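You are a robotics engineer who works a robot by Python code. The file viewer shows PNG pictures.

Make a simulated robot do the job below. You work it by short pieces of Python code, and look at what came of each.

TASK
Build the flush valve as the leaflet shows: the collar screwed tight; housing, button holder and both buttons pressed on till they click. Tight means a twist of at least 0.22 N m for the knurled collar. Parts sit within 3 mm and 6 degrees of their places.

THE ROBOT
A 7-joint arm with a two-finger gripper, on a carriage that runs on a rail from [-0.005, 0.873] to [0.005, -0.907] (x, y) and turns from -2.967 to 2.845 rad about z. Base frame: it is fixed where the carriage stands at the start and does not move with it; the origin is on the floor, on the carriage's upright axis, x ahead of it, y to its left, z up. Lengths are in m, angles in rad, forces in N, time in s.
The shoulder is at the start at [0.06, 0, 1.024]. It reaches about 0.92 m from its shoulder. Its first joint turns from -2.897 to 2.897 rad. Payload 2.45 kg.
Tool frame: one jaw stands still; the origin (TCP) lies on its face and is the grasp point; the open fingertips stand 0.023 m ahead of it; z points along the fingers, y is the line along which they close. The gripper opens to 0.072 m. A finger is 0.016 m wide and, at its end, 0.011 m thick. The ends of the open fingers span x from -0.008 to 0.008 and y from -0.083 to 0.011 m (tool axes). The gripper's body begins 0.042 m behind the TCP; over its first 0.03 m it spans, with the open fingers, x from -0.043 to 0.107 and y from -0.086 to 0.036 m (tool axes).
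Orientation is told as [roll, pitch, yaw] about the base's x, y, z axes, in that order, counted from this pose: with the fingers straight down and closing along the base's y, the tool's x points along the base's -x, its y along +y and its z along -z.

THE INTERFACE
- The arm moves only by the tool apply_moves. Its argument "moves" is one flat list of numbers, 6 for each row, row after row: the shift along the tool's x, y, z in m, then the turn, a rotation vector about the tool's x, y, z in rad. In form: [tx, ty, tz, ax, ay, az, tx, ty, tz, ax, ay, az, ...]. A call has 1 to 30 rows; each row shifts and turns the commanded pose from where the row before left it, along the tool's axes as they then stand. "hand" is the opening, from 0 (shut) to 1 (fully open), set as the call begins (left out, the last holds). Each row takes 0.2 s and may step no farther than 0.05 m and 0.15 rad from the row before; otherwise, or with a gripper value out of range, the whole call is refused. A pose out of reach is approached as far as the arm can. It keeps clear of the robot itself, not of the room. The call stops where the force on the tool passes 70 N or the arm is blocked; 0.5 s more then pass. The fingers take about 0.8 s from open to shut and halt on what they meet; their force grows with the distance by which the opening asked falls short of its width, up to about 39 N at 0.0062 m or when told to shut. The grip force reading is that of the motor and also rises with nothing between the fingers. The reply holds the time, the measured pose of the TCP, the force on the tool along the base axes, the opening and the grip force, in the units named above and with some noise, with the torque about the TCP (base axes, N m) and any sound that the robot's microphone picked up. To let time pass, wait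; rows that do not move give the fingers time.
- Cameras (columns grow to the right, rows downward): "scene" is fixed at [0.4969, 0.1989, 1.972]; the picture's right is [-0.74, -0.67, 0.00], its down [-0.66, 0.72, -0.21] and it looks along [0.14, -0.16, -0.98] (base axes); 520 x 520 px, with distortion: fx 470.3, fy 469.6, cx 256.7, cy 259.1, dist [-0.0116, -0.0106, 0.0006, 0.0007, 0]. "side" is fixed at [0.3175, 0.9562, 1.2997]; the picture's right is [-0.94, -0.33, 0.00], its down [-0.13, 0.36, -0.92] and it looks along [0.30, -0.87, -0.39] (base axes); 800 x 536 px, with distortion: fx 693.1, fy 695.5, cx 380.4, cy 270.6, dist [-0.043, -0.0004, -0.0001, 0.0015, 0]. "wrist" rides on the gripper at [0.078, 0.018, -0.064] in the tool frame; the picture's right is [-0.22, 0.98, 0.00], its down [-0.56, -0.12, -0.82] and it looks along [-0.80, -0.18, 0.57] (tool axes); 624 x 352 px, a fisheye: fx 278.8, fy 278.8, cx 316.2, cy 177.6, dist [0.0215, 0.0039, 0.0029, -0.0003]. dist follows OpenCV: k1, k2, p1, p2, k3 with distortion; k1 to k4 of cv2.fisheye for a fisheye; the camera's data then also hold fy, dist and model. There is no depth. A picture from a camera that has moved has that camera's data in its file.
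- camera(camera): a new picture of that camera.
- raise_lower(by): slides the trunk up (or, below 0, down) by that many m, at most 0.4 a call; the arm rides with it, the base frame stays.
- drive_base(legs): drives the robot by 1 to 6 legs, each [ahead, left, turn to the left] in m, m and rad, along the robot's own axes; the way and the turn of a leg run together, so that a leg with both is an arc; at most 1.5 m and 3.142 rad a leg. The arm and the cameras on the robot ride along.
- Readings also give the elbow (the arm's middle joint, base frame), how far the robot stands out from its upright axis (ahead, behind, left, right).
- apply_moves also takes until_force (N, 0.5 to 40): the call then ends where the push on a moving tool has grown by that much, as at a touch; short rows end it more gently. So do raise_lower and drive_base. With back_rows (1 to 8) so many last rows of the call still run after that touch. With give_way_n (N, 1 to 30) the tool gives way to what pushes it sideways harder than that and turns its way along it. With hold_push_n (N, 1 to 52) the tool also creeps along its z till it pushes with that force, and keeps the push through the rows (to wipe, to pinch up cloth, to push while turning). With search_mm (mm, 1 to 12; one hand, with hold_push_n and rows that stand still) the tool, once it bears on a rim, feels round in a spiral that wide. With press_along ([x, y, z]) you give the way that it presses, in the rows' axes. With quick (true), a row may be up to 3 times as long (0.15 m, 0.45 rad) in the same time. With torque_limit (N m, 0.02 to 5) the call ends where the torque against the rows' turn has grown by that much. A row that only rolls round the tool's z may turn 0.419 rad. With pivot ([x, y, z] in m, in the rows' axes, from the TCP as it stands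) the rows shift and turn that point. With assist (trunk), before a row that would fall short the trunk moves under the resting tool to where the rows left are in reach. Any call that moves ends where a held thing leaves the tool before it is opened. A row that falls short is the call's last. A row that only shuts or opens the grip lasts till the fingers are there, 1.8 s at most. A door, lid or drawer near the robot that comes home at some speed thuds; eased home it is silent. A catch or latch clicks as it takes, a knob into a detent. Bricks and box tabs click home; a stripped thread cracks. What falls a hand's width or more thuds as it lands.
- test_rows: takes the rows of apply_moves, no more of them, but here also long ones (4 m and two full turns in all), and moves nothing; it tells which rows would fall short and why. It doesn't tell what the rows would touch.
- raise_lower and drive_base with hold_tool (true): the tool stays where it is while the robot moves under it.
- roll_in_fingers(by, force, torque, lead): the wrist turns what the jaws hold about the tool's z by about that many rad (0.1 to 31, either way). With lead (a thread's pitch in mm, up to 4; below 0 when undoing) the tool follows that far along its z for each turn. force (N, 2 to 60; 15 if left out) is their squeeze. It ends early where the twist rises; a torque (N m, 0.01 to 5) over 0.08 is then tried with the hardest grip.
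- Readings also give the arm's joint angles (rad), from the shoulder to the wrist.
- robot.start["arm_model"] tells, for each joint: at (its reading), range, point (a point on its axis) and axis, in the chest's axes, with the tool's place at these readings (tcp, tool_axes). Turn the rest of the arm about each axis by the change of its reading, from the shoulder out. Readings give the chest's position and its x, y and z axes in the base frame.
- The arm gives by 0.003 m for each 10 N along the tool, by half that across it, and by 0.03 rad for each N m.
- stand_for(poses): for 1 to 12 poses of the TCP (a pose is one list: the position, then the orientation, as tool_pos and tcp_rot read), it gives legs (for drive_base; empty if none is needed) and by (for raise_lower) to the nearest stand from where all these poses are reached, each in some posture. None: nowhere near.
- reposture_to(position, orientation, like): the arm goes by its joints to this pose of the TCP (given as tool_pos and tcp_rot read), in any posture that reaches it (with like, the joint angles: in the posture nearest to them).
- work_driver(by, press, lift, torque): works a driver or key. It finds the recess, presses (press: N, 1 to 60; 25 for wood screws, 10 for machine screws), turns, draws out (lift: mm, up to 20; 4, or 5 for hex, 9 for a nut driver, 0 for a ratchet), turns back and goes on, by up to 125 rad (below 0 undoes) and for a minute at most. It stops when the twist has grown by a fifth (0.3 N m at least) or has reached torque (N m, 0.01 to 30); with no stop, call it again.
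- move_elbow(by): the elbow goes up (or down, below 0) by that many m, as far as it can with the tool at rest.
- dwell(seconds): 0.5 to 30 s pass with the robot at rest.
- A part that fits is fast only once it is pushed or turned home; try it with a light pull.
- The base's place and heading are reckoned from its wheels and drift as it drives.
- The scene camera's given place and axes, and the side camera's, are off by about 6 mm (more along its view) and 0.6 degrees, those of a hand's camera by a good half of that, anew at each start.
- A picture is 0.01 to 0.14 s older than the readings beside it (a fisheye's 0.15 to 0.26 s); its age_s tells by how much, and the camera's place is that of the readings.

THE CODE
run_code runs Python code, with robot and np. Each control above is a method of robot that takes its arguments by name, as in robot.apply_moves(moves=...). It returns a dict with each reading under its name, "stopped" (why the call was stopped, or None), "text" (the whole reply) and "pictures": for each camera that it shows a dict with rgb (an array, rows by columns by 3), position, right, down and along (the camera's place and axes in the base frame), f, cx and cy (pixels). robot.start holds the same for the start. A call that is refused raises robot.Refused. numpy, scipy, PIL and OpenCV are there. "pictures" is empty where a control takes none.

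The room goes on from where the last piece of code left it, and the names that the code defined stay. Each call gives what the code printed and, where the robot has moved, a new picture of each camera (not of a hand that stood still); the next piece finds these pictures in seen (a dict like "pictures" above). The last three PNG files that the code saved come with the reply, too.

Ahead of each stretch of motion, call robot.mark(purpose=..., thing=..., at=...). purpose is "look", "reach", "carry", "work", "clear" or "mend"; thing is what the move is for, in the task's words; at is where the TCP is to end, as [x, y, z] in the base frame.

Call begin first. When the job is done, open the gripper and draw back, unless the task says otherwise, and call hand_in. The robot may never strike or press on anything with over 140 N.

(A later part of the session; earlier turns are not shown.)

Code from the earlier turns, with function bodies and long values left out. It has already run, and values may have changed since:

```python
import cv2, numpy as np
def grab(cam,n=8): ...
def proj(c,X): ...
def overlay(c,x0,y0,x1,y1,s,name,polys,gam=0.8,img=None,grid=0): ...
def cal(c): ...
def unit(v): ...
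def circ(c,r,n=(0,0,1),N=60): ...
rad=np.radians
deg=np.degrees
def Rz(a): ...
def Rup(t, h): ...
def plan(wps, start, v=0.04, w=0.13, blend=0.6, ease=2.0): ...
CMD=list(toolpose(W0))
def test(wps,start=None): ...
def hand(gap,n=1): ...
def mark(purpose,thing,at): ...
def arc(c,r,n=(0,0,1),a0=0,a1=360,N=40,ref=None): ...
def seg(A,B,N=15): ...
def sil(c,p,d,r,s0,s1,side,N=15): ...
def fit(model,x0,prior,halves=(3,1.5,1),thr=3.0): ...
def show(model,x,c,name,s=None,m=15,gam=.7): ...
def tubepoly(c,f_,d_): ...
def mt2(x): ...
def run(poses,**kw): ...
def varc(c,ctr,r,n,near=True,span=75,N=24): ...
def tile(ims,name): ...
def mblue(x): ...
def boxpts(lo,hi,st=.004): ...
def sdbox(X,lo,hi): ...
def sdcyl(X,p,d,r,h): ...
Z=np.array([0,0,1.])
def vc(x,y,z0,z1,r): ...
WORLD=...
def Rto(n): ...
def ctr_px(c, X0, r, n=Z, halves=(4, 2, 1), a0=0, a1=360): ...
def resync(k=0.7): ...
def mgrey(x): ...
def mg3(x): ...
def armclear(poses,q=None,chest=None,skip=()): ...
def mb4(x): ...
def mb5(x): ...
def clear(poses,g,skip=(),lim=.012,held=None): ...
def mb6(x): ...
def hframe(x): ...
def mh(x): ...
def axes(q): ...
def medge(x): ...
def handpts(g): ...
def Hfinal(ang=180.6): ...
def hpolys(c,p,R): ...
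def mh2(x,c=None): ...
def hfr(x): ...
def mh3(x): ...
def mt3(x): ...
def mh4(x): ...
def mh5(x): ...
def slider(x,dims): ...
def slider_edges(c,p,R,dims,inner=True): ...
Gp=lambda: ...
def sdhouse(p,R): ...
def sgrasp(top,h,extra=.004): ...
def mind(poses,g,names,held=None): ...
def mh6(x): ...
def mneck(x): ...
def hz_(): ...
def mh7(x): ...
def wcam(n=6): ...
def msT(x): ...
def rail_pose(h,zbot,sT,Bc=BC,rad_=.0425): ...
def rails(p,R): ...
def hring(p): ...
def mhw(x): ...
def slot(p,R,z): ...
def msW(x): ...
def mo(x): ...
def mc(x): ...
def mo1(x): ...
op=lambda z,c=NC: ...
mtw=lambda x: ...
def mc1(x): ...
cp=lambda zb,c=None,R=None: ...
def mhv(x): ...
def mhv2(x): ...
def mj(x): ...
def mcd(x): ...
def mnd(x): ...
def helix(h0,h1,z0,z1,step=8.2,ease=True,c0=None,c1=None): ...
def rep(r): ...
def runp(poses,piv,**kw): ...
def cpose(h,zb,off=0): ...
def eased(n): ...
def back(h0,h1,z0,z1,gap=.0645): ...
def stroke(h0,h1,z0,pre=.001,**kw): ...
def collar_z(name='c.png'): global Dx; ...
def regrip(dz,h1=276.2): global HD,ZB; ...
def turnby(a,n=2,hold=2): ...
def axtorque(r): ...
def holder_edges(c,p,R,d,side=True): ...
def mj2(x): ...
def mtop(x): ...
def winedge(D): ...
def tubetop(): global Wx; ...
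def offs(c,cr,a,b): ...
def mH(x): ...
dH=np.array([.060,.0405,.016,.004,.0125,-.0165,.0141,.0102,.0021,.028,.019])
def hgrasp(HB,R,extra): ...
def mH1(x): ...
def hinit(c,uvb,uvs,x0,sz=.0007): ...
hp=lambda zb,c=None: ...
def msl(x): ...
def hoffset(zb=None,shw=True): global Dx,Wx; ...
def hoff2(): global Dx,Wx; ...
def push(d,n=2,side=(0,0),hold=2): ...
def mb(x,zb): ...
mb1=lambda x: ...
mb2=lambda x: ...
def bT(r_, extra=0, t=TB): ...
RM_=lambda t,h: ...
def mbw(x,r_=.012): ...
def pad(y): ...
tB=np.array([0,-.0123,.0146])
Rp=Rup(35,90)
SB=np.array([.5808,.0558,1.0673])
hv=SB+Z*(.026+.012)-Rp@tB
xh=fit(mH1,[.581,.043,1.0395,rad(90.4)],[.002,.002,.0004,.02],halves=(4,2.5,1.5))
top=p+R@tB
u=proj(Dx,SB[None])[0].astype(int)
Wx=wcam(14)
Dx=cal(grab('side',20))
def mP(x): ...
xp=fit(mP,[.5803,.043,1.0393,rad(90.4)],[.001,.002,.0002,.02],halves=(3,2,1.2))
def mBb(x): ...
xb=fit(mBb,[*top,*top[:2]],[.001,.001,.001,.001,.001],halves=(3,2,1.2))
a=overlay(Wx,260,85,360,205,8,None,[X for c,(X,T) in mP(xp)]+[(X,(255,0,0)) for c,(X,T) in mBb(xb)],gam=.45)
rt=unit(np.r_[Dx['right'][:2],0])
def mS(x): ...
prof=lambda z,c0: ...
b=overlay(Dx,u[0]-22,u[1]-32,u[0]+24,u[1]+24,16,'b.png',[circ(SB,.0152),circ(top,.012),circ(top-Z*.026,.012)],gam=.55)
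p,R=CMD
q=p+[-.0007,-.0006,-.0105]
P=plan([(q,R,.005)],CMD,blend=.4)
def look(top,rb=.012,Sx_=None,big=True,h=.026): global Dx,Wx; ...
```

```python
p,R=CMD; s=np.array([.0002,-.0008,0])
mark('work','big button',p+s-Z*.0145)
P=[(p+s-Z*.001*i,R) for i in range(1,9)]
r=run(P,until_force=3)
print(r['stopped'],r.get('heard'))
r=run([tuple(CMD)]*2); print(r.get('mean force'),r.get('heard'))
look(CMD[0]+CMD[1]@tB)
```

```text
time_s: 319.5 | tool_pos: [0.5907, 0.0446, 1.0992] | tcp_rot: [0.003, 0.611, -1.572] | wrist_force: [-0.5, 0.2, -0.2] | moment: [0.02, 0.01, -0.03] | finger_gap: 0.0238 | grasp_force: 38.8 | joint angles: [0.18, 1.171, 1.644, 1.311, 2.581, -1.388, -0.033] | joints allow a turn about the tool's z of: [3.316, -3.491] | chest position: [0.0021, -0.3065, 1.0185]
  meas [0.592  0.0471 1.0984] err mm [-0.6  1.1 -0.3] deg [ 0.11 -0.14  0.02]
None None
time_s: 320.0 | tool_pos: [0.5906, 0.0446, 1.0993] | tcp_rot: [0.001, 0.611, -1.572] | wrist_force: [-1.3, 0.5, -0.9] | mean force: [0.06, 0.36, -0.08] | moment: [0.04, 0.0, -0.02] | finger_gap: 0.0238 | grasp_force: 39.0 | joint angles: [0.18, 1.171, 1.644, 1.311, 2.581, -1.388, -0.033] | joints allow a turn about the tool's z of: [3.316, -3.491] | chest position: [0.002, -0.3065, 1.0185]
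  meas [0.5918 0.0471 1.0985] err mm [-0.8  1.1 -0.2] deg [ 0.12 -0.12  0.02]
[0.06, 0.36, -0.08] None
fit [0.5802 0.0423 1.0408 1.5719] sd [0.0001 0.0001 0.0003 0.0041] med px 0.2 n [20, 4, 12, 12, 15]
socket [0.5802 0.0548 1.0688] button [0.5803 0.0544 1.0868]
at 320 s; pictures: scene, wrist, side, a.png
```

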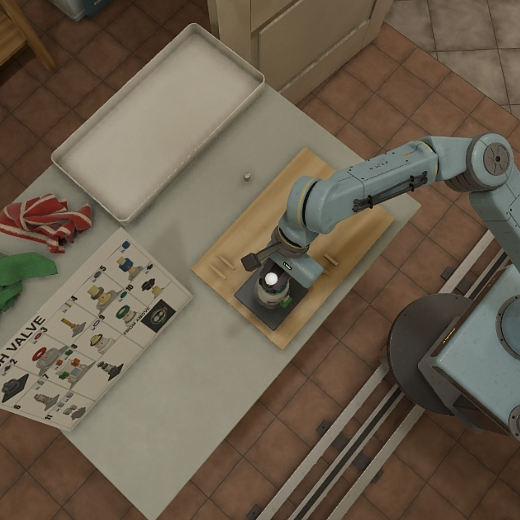

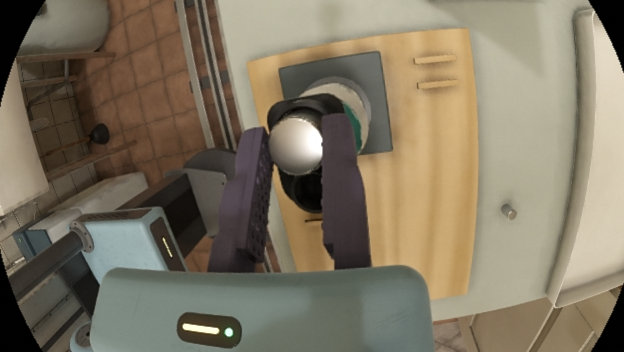

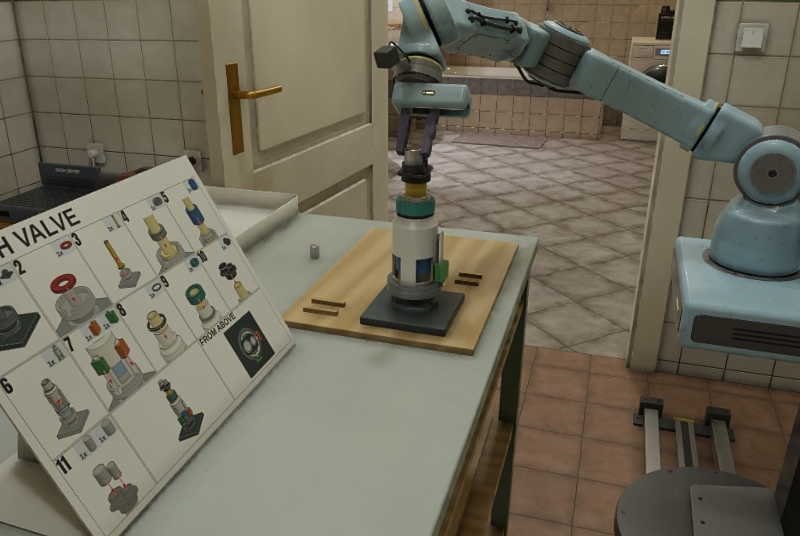

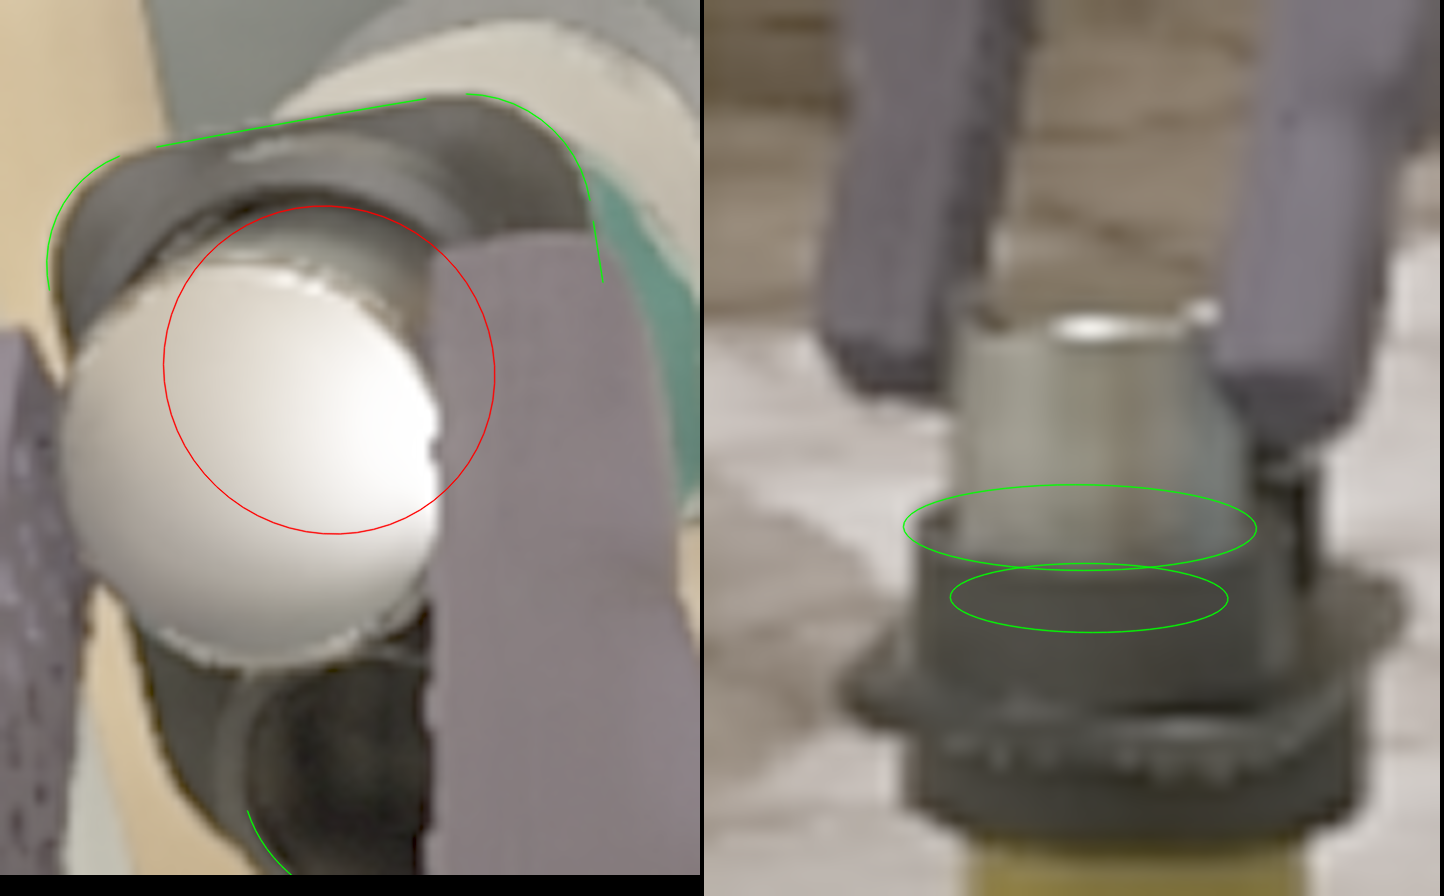

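```python
F=np.array([0,.36,0])
for i in range(7):
    r=push(.0016,n=1,side=np.clip(F[:2]*.00025,-.0005,.0005)*(np.abs(F[:2])>.5),hold=2)
    F=np.array(r['mean force'])
    if r.get('heard') or F[2]>11 or r['stopped']: break
```

```text
time_s: 320.7 | tool_pos: [0.5923, 0.0455, 1.0983] | tcp_rot: [0.003, 0.611, -1.572] | wrist_force: [0.2, 0.7, -0.3] | mean force: [-0.48, 0.13, -0.25] | moment: [0.01, 0.03, 0.03] | finger_gap: 0.0238 | grasp_force: 39.3 | joint angles: [0.18, 1.171, 1.642, 1.312, 2.58, -1.386, -0.035] | joints allow a turn about the tool's z of: [3.316, -3.491] | chest position: [0.002, -0.3065, 1.0185]
  meas [0.5918 0.0465 1.0981] err mm [-0.8  0.5  0.9] deg [ 0.04 -0.1   0.01]
>> None [-0.48, 0.13, -0.25] [0.01, 0.03, 0.03] z 1.0983 1.0981 cmd 1.0972
time_s: 321.4 | tool_pos: [0.5915, 0.0458, 1.0977] | tcp_rot: [0.003, 0.611, -1.572] | wrist_force: [-1.1, 0.3, 0.1] | mean force: [-0.36, -0.39, -0.29] | moment: [0.0, 0.02, 0.01] | finger_gap: 0.0238 | grasp_force: 39.0 | joint angles: [0.182, 1.173, 1.642, 1.316, 2.576, -1.381, -0.035] | joints allow a turn about the tool's z of: [3.316, -3.491] | chest position: [0.002, -0.3065, 1.0185]
  meas [0.5924 0.0471 1.0962] err mm [-0.2  1.1  0.6] deg [ 0.15 -0.03 -0.03]
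>> None [-0.36, -0.39, -0.29] [0.0, 0.02, 0.01] z 1.0977 1.0962 cmd 1.0956
time_s: 322.1 | tool_pos: [0.5922, 0.0446, 1.0942] | tcp_rot: [0.001, 0.611, -1.572] | wrist_force: [-0.6, 0.0, 0.0] | mean force: [-0.2, -0.1, 0.19] | moment: [-0.01, 0.05, 0.04] | finger_gap: 0.0238 | grasp_force: 38.8 | joint angles: [0.182, 1.175, 1.641, 1.319, 2.573, -1.377, -0.035] | joints allow a turn about the tool's z of: [3.316, -3.491] | chest position: [0.002, -0.3065, 1.0185]
  meas [0.5922 0.048  1.0951] err mm [-0.4  2.   1.1] deg [0.13 0.01 0.02]
>> None [-0.2, -0.1, 0.19] [-0.01, 0.05, 0.04] z 1.0942 1.0951 cmd 1.094
time_s: 322.8 | tool_pos: [0.5921, 0.0446, 1.0937] | tcp_rot: [0.001, 0.613, -1.572] | wrist_force: [0.8, 0.4, 0.6] | mean force: [0.1, 0.2, 1.05] | moment: [0.0, 0.06, 0.01] | finger_gap: 0.0238 | grasp_force: 38.6 | joint angles: [0.182, 1.176, 1.641, 1.321, 2.573, -1.375, -0.035] | joints allow a turn about the tool's z of: [3.316, -3.491] | chest position: [0.002, -0.3065, 1.0185]
  meas [0.5921 0.048  1.0946] err mm [-0.5  2.   2.2] deg [0.18 0.03 0.02]
>> None [0.1, 0.2, 1.05] [0.0, 0.06, 0.01] z 1.0937 1.0946 cmd 1.0924
time_s: 323.5 | tool_pos: [0.5902, 0.0458, 1.0921] | tcp_rot: [-0.003, 0.614, -1.572] | wrist_force: [-0.8, 0.8, 4.2] | mean force: [-0.72, 1.0, 3.72] | moment: [0.04, 0.09, -0.03] | finger_gap: 0.0238 | grasp_force: 38.8 | joint angles: [0.185, 1.178, 1.641, 1.323, 2.573, -1.374, -0.037] | joints allow a turn about the tool's z of: [3.316, -3.491] | chest position: [0.0018, -0.3066, 1.0185] | heard: snap
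  meas [0.5924 0.0472 1.0932] err mm [-0.2  1.2  2.5] deg [ 0.3   0.08 -0.07]
>> snap [-0.72, 1.0, 3.72] [0.04, 0.09, -0.03] z 1.0921 1.0932 cmd 1.0908
at 324 s; pictures: scene, wrist, side
```

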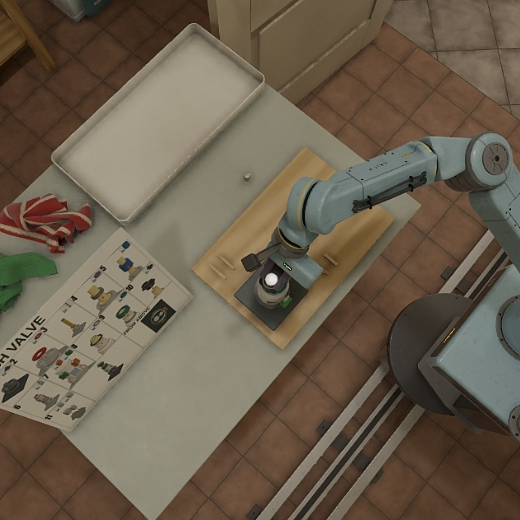

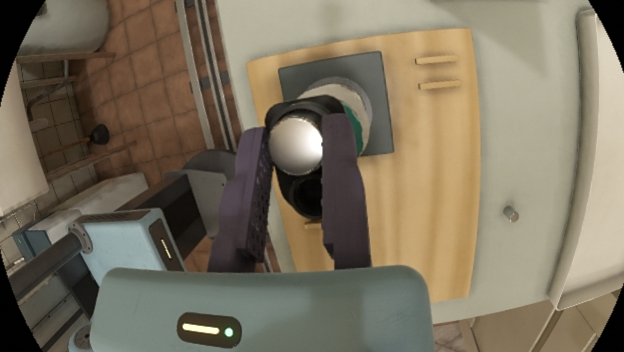

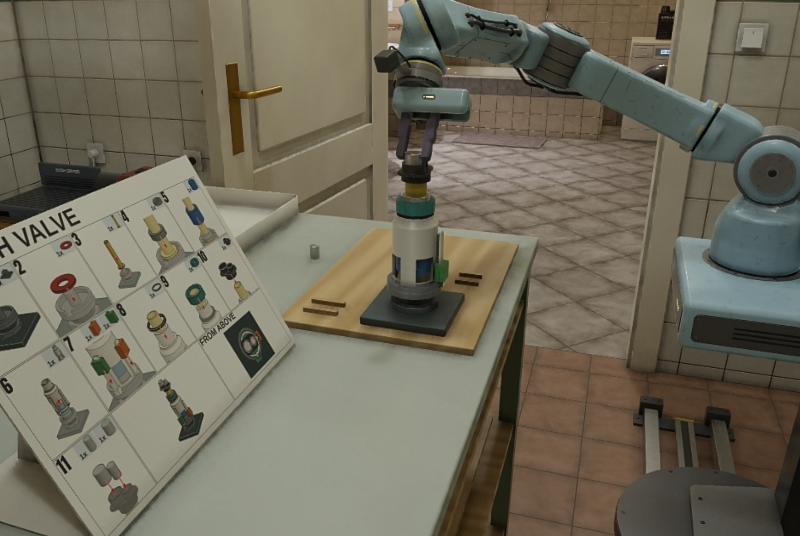

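```python
for i,d in enumerate([.002,.001,.0008,.0008,.0008]):
    r=push(-d,n=1,side=np.clip(F[:2]*.0002,-.0004,.0004)*(np.abs(F[:2])>.6),hold=3)
    F=np.array(r['mean force'])
    if r.get('heard') or F[2]<-.9 or r['stopped']: break
```

```text
time_s: 324.4 | tool_pos: [0.5918, 0.0459, 1.0933] | tcp_rot: [-0.003, 0.61, -1.573] | wrist_force: [0.0, 0.5, -0.9] | mean force: [-0.98, -0.09, 0.14] | moment: [-0.02, 0.07, 0.02] | finger_gap: 0.0238 | grasp_force: 38.5 | joint angles: [0.182, 1.176, 1.639, 1.319, 2.573, -1.377, -0.035] | joints allow a turn about the tool's z of: [3.316, -3.491] | chest position: [0.002, -0.3065, 1.0185]
  meas [0.5919 0.048  1.0932] err mm [-0.5  1.8  0.5] deg [ 0.04  0.01 -0.13]
>> None [-0.98, -0.09, 0.14] [-0.02, 0.07, 0.02] z 1.0933 1.0932 cmd 1.0928
time_s: 325.3 | tool_pos: [0.5919, 0.0461, 1.0937] | tcp_rot: [0.002, 0.609, -1.568] | wrist_force: [0.6, -0.3, -2.4] | mean force: [0.11, 0.04, -1.98] | moment: [0.03, -0.03, -0.02] | finger_gap: 0.0238 | grasp_force: 39.1 | joint angles: [0.182, 1.176, 1.639, 1.319, 2.571, -1.375, -0.037] | joints allow a turn about the tool's z of: [3.316, -3.491] | chest position: [0.0021, -0.3065, 1.0185]
  meas [0.5923 0.0474 1.0947] err mm [-0.   1.2  0.9] deg [ 0.1  -0.02 -0.15]
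>> None [0.11, 0.04, -1.98] [0.03, -0.03, -0.02] z 1.0937 1.0947 cmd 1.0938
at 325 s; pictures: scene, wrist, side
```

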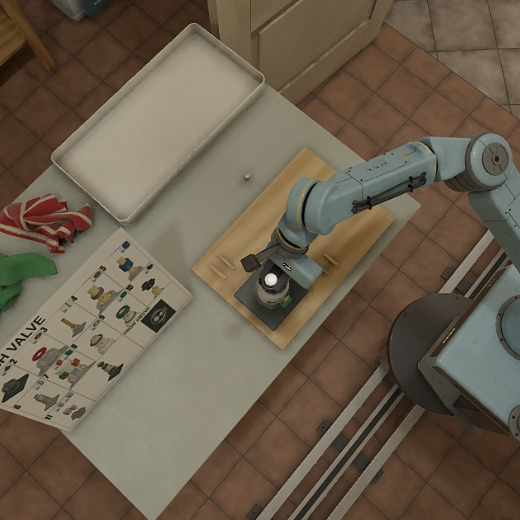

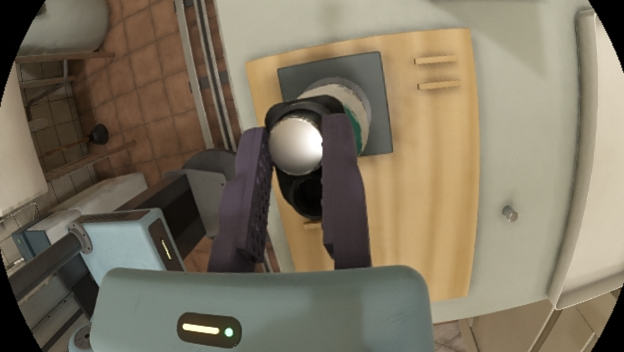

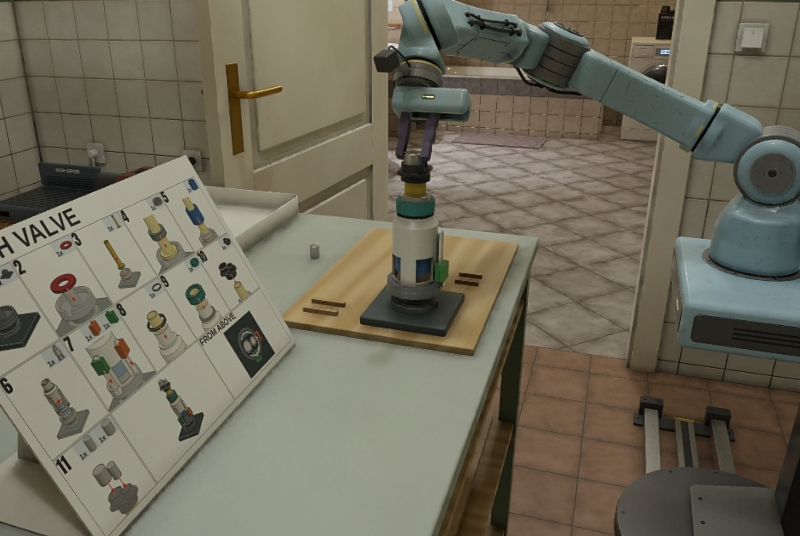

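```python
mark('clear','big button',CMD[0]+[.004,0,.03])
r=push(.0011,n=1,side=(.0003,0),hold=2)
r=hand(.033); print(r.get('heard'),r.get('mean force'))
# plan the way to the small button
Rs=Rup(35,12); ST=np.array([.8289,-.1463,.8446])
Wx=wcam(8); Dx=cal(grab('side',14)); Sx=cal(grab('scene',14))
ims=[]
for c in (Dx,Sx,Wx):
    uu=proj(c,ST[None])[0].astype(int)
    ims.append(overlay(c,uu[0]-18,uu[1]-16,uu[0]+18,uu[1]+22,14,None,[circ(ST,.008),circ(ST-Z*.025,.008)]))
tile(ims,'b.png')
hovs=ST-Rs@bT(.008,.005)+Z*.025
p,R=CMD
wps=[(p+[.004,0,.001],R,.003),(p+[.005,0,.03],R,.012),(p+[.05,-.04,.045],Rup(35,78),.03),(hovs+[-.04,0,.08],Rup(35,20),.04),(hovs,Rs,.025)]
P=[(p+[.0035,0,0],R)]+plan(wps[1:],(p+[.004,0,.001],R),blend=.6)
clear(P,.030,skip=(),lim=.02); test(P); armclear(P)
```

```text
time_s: 326.0 | tool_pos: [0.592, 0.0463, 1.0933] | tcp_rot: [0.002, 0.609, -1.568] | wrist_force: [-0.2, 0.1, -1.7] | mean force: [-0.09, -0.52, -1.3] | moment: [0.0, 0.0, -0.01] | finger_gap: 0.0238 | grasp_force: 38.7 | joint angles: [0.18, 1.176, 1.639, 1.319, 2.571, -1.375, -0.037] | joints allow a turn about the tool's z of: [3.316, -3.491] | chest position: [0.0021, -0.3065, 1.0185]
  meas [0.5923 0.0476 1.0944] err mm [-0.2  1.4  1.7] deg [ 0.09  0.   -0.15]
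>> None [-0.09, -0.52, -1.3] [0.0, 0.0, -0.01] z 1.0933 1.0944 cmd 1.0927
time_s: 326.6 | tool_pos: [0.5913, 0.0456, 1.0935] | tcp_rot: [0.002, 0.609, -1.568] | wrist_force: [0.2, -0.1, -0.1] | mean force: [0.15, 0.37, -0.05] | moment: [0.01, -0.02, -0.02] | finger_gap: 0.0324 | grasp_force: 0.0 | joint angles: [0.183, 1.176, 1.639, 1.325, 2.571, -1.372, -0.035] | joints allow a turn about the tool's z of: [3.316, -3.491] | chest position: [0.0021, -0.3065, 1.0185]
  meas [0.59   0.0474 1.0929] err mm [-2.6  1.2  0.2] deg [ 0.   -0.09 -0.  ]
None [0.15, 0.37, -0.05]
{'fix-tube': (18.8, 0), 'fix-holder': (1.7, 0), 'mov-tube': (18.4, 0), 'mov-holder': (1.7, 0), 'fix-smallb': (14.8, 18), 'mov-smallb': (16.0, 18)} 19
every row is in reach
arm {} [ 0.26  1.41  1.28  1.05  1.76 -1.05  0.98]
at 327 s; pictures: scene, wrist, side, b.png
```

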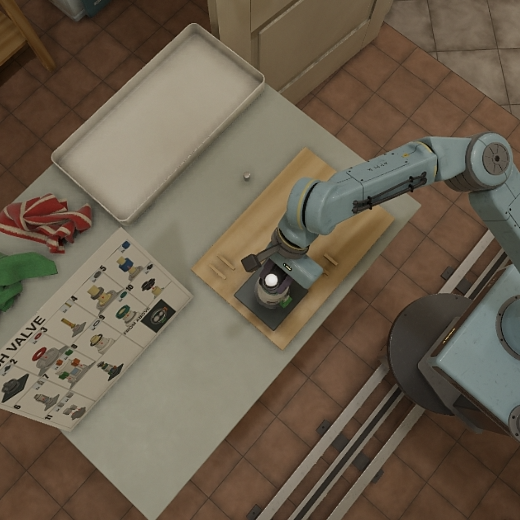

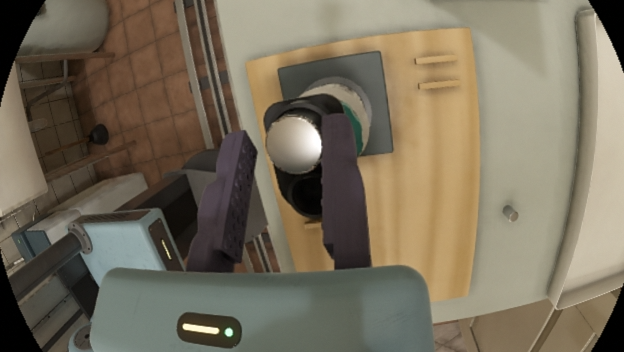

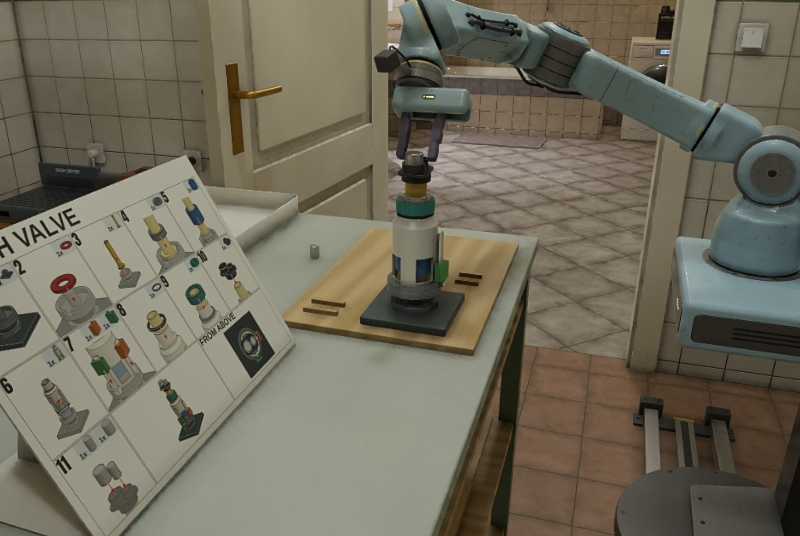

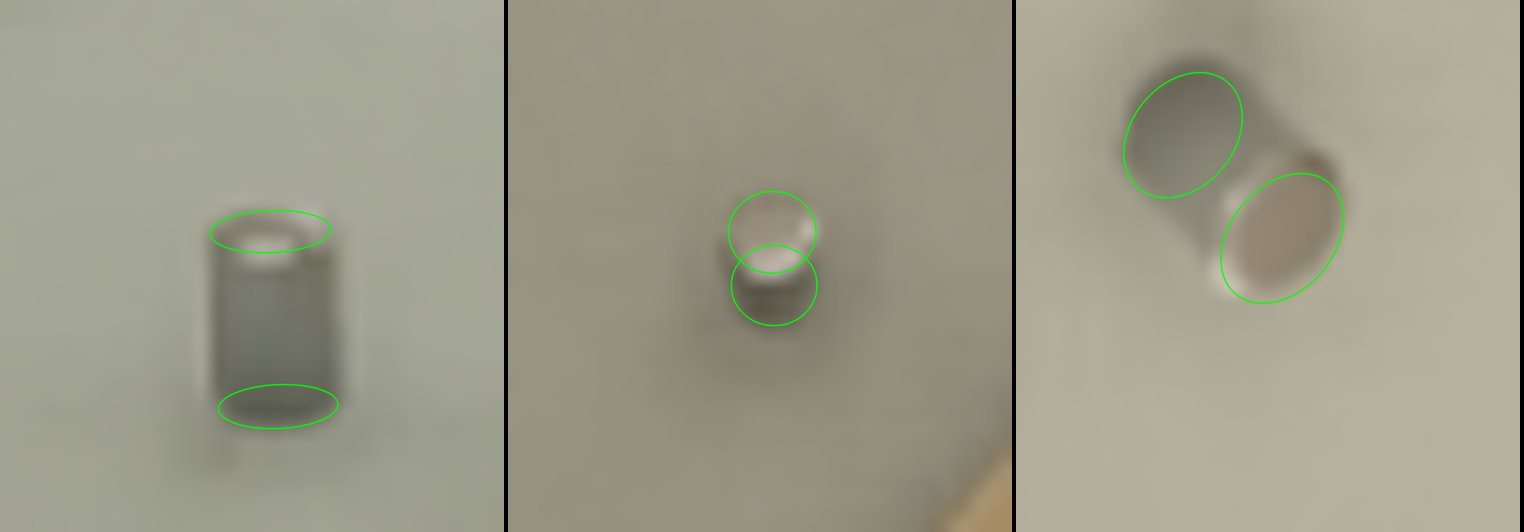

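```python
def cylD(c,r_,z0,z1):
    def f(X):
        a=np.linalg.norm(X[:,:2]-c[:2],axis=1)-r_; b=np.maximum(z0-X[:,2],X[:,2]-z1)
        return np.where((a<0)&(b<0),np.maximum(a,b),np.hypot(np.maximum(a,0),np.maximum(b,0)))
    return f
WORLD['bigb']=cylD(np.array([.5803,.055]),.012,1.055,1.0813)
p,R=CMD
wps=[(p+[.0045,0,.032],R,.012),(p+[.05,-.04,.047],Rup(35,78),.03),(hovs+[-.04,0,.08],Rup(35,20),.04),(hovs,Rs,.025)]
P=[(p+[.0035,0,0],R),(p+[.004,0,.0005],R)]+plan(wps,(p+[.004,0,.001],R),blend=.6)
clear(P,.033,lim=.02)
mark('clear','big button',P[4][0])
print([ (a[0]-p).round(4) for a in P[:7]])
mark('reach','small button',ST-Rs@bT(.008,.001))
r=run(P+[P[-1]]); print(r.get('heard'))
Wx=wcam(10)
x2=fit(lambda x:mbw(x[:3],x[3]),[*ST,.0085],[.002,.002,.0001,.001],halves=(6,3,1.5))
b=show(lambda x:mbw(x[:3],x[3]),x2,Wx,'a.png',m=60,s=5)
```

```text
{'fix-tube': (18.8, 0), 'fix-bigb': (3.8, 0), 'fix-holder': (1.7, 0), 'mov-tube': (18.9, 0), 'mov-bigb': (4.7, 2), 'mov-holder': (1.7, 0), 'fix-smallb': (14.8, 19), 'mov-smallb': (17.6, 19)} 20
[array([0.0035, 0.    , 0.    ]), array([0.004 , 0.    , 0.0005]), array([0.0041, 0.    , 0.0044]), array([ 0.0042, -0.    ,  0.0143]), array([ 0.0057, -0.0012,  0.0257]), array([ 0.0167, -0.0107,  0.0353]), array([ 0.0366, -0.0285,  0.0413])]
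time_s: 331.2 | tool_pos: [0.8221, -0.162, 0.8832] | tcp_rot: [0.003, 0.613, -2.929] | wrist_force: [-0.4, 0.2, -0.6] | moment: [0.0, 0.04, 0.01] | finger_gap: 0.0324 | grasp_force: 0.1 | joint angles: [0.197, 1.283, 0.997, 1.059, 1.95, -0.852, 0.92] | joints allow a turn about the tool's z of: [2.618, -4.014] | chest position: [0.0021, -0.3066, 1.0186]
  meas [ 0.8238 -0.1599  0.8829] err mm [0.6 0.9 0.4] deg [-0.07 -0.16 -0.1 ]
None
fit [ 0.8274 -0.1461  0.8446  0.0082] sd [0.0001 0.     0.0001 0.    ] med px 0.22 n [24, 30]
a.png (228, 60, 5)
at 331 s; pictures: scene, wrist, side, a.png
```

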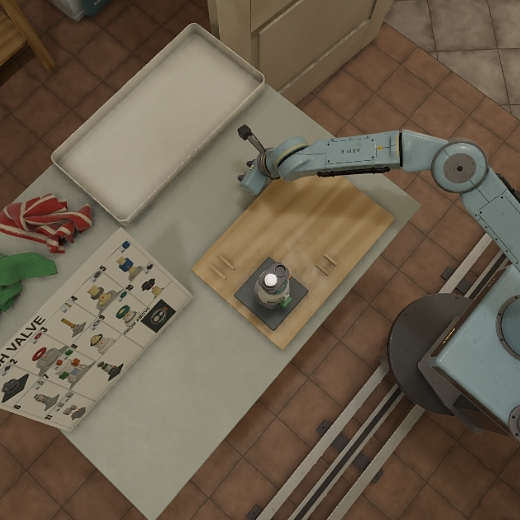

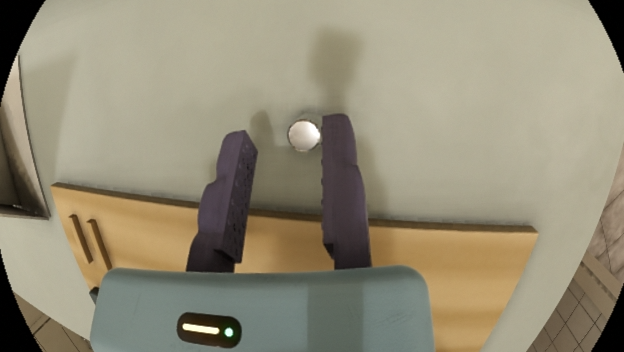

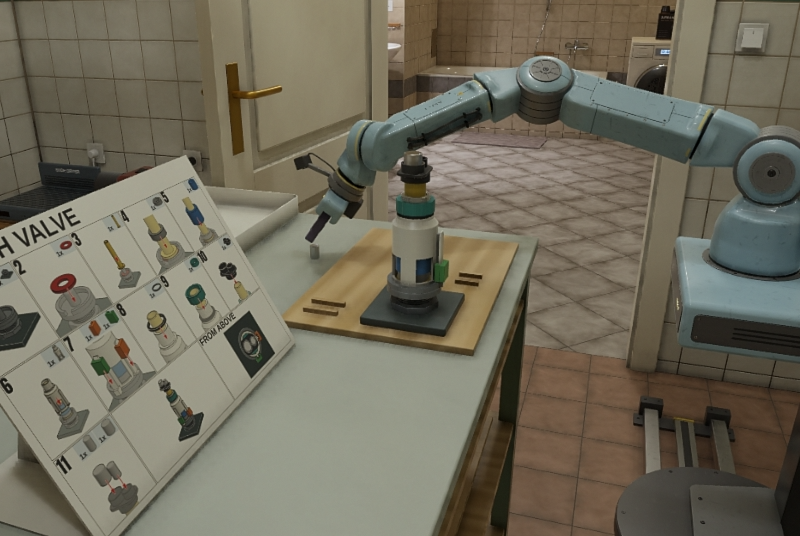

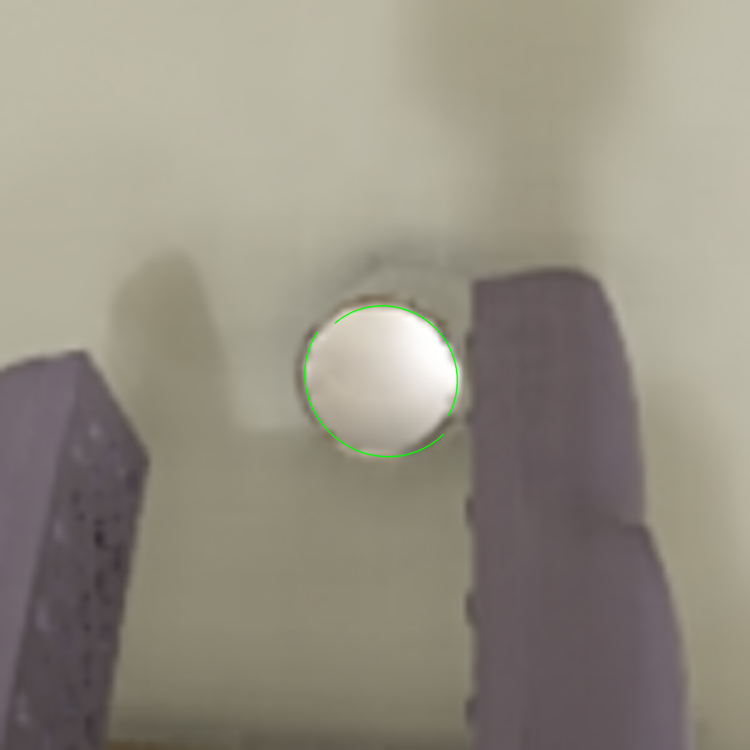

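```python
ST=np.array([.8276,-.1461,.8446])
g1=ST-Rs@bT(.0085,.003)+Z*.006; g2=ST-Rs@bT(.0085,.0013)-Z*.0003
P=plan([(g1,Rs,.008),(g2,Rs,.004)],CMD,blend=.5)
r=run(P+[P[-1]],hand=.025/.072)
Wx=wcam(10)
x2=fit(lambda x:mbw(x[:3],x[3]),[*ST,.0085],[.002,.002,.0001,.001],halves=(6,3,1.5))
print(Rs.T@(x2[:3]-CMD[0]))
b=show(lambda x:mbw(x[:3],x[3]),x2,Wx,None,m=50,s=5)
Dx=cal(grab('side',10)); uu=proj(Dx,ST[None])[0].astype(int)
a=overlay(Dx,uu[0]-22,uu[1]-24,uu[0]+25,uu[1]+22,15,None,[]); tile([a,b],'a.png')
```

```text
time_s: 332.9 | tool_pos: [0.8216, -0.1566, 0.8596] | tcp_rot: [0.003, 0.613, -2.929] | wrist_force: [0.3, 0.3, 0.2] | moment: [-0.01, 0.0, -0.01] | finger_gap: 0.0245 | grasp_force: 0.1 | joint angles: [0.183, 1.311, 0.969, 1.059, 1.911, -0.813, 0.942] | joints allow a turn about the tool's z of: [2.618, -4.014] | chest position: [0.002, -0.3065, 1.0186]
  meas [ 0.8231 -0.1554  0.86  ] err mm [1.9 2.1 2.7] deg [-0.12 -0.29  0.04]
fit [ 0.8267 -0.1464  0.8446  0.0081] sd [0.     0.     0.0001 0.    ] med px 0.28 n [26, 29]
[-0.00091574 -0.00963716  0.01477892]
None (233, 78, 5)
at 333 s; pictures: scene, wrist, side, a.png
```

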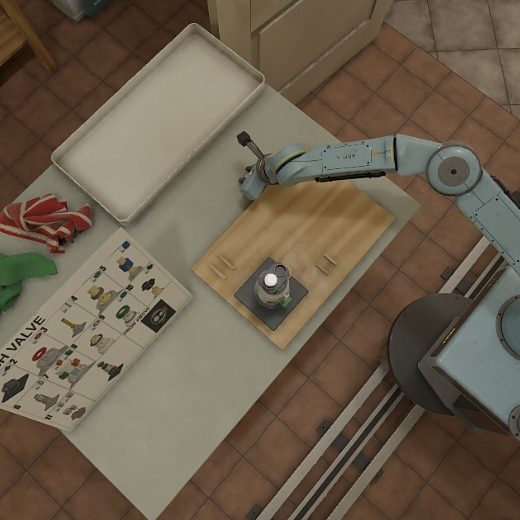

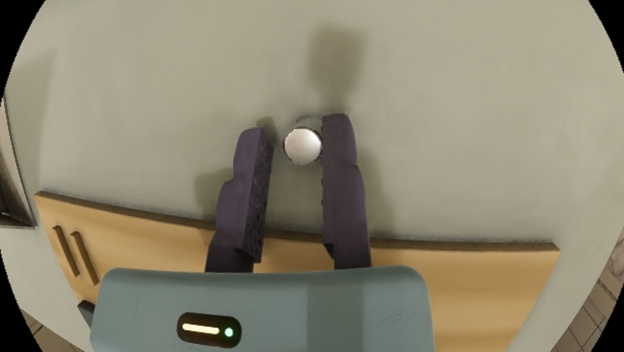

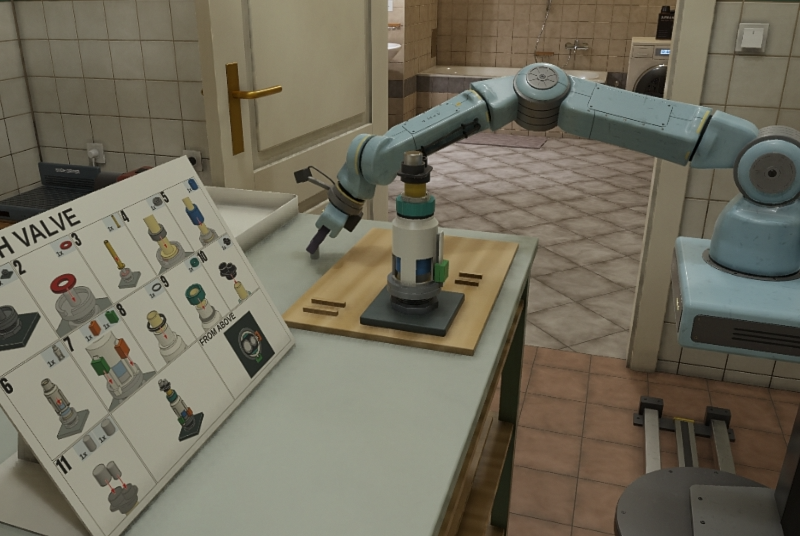

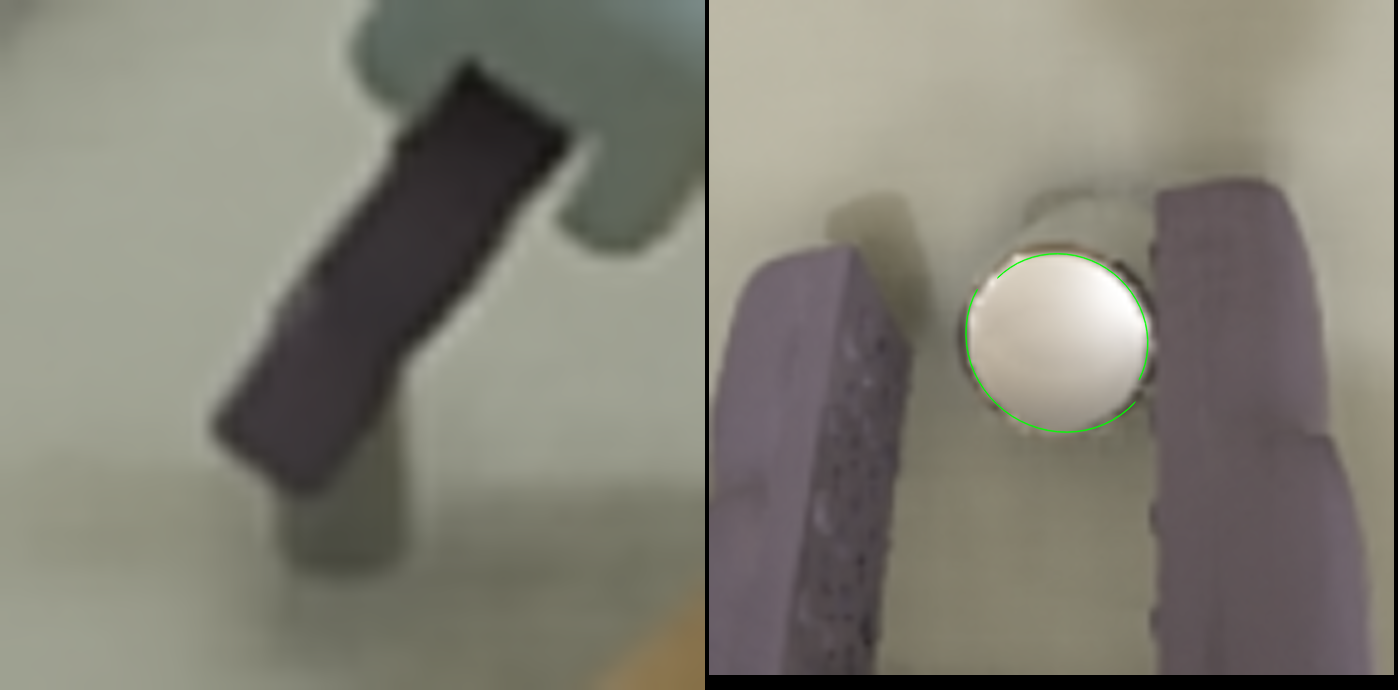

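```python
p,R=CMD
a=overlay(Dx,uu[0]-22,uu[1]-24,uu[0]+25,uu[1]+22,18,'a.png',[pad(-.0355),(pad(-.0245),(255,255,0)),(circ(ST,.0085),(255,0,0)),(circ(ST-Z*.025,.0085),(255,0,0))])
```

```text
at 333 s; pictures: a.png
```

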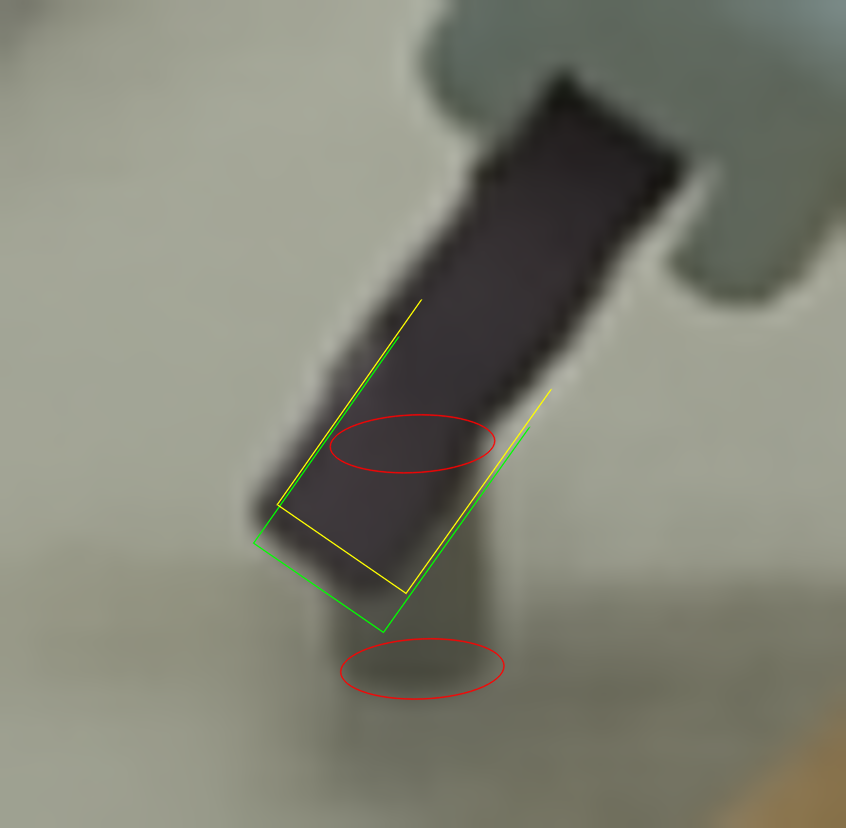

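```python
p,R=CMD; g3=p+R@[0,-.0003,0]-Z*.0014-Rz(12)@[.0006,0,0]
mark('reach','small button',g3)
r=run([(g3,R)],hand=.0212/.072)
r=hand(0)
print(r['finger_gap'],r['grasp_force'],r.get('heard'))
Wx=wcam(10)
x2=fit(lambda x:mbw(x[:3],x[3]),[*(g3+R@bT(.0085)+Z*.0017),.0082],[.002,.002,.0001,.001],halves=(5,3,1.5))
print(R.T@(x2[:3]-CMD[0]))
b=show(lambda x:mbw(x[:3],x[3]),x2,Wx,None,m=50,s=5)
Dx=cal(grab('side',12)); p,R=CMD
a=overlay(Dx,uu[0]-22,uu[1]-24,uu[0]+25,uu[1]+22,15,None,[pad(-.028),(circ(ST-Z*.025,.0085),(255,0,0))]); tile([a,b],'a.png')
```

```text
time_s: 333.7 | tool_pos: [0.8216, -0.1577, 0.8579] | tcp_rot: [0.003, 0.613, -2.929] | wrist_force: [0.7, -0.4, -0.2] | moment: [0.0, 0.0, 0.0] | finger_gap: 0.0216 | grasp_force: 0.1 | joint angles: [0.183, 1.312, 0.965, 1.063, 1.908, -0.81, 0.948] | joints allow a turn about the tool's z of: [2.618, -4.014] | chest position: [0.002, -0.3065, 1.0186]
  meas [ 0.8216 -0.1553  0.8574] err mm [1.  2.  1.6] deg [-0.08 -0.19  0.1 ]
time_s: 334.5 | tool_pos: [0.8216, -0.1577, 0.8578] | tcp_rot: [0.003, 0.613, -2.929] | wrist_force: [-0.2, 0.4, 0.4] | mean force: [-0.07, 0.2, 0.01] | moment: [-0.02, 0.01, 0.0] | finger_gap: 0.0153 | grasp_force: 38.2 | joint angles: [0.183, 1.312, 0.967, 1.063, 1.908, -0.81, 0.948] | joints allow a turn about the tool's z of: [2.618, -4.014] | chest position: [0.002, -0.3065, 1.0186]
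  meas [ 0.8216 -0.1553  0.8573] err mm [1.  2.  1.5] deg [-0.07 -0.19  0.1 ]
0.0153 38.2 None
fit [ 0.8271 -0.1475  0.8446  0.0079] sd [0.     0.     0.0001 0.    ] med px 0.28 n [29, 27]
[ 0.00046456 -0.00823668  0.01403726]
None (236, 77, 5)
at 335 s; pictures: scene, wrist, side, a.png
```

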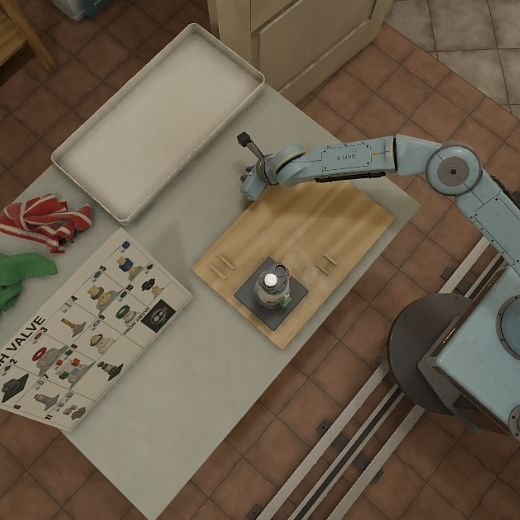

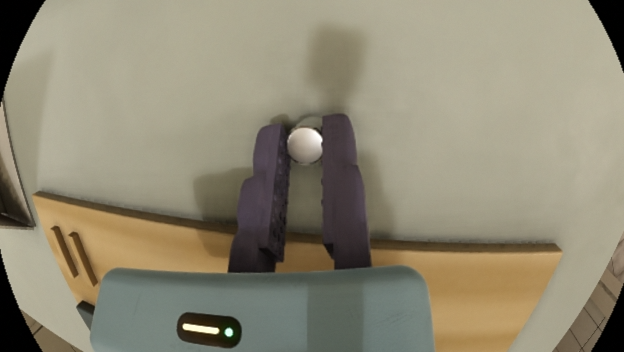

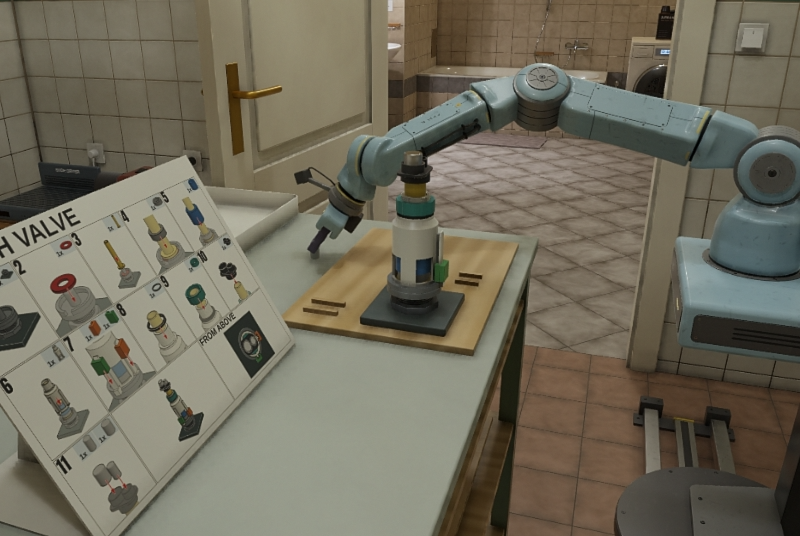

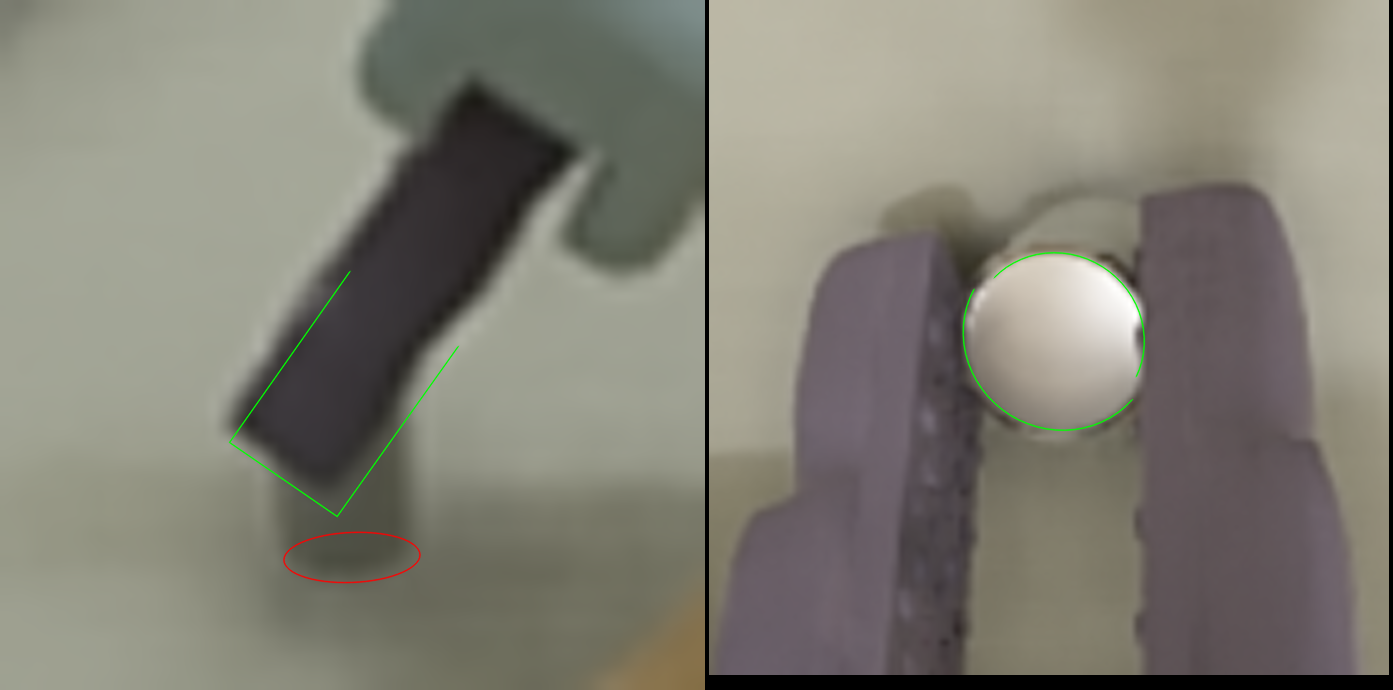

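```python
tS=np.array([0,-.0084,.0145]); SS=np.array([.5803,.0258,1.0673])
hv=SS+Z*(.025+.009)-Rp@tS
p,R=CMD
wps=[(p+[-.003,0,.05],R,.025),(np.array([.72,-.10,1.08]),Rup(35,55),.04),(hv+[.012,-.018,.032],Rp,.04),(hv,Rp,.012)]
P=plan(wps,CMD,blend=.8)
uB=R.T@Z
held=np.concatenate([circ(np.zeros(3),.0085)@R+tS-uB*h for h in (0,.013,.025)])
clear(P,.016,skip=('smallb',),lim=.03,held=held)
test(P); armclear(P); print(hv)
```

```text
{'fix-table': (17.9, 0), 'mov-table': (17.9, 0), 'held-table': (4.4, 0), 'held-bigb': (8.7, 18), 'held-holder': (8.8, 18), 'fix-bigb': (18.7, 18), 'fix-holder': (22.2, 18), 'mov-bigb': (18.6, 18), 'mov-holder': (22.2, 18), 'held-tube': (25.3, 18)} 19
every row is in reach
arm {} [ 0.22  1.29  1.87  1.35  2.48 -1.6   0.13]
[0.5887     0.01748314 1.1131777 ]
at 335 s; pictures: scene, wrist, side
```

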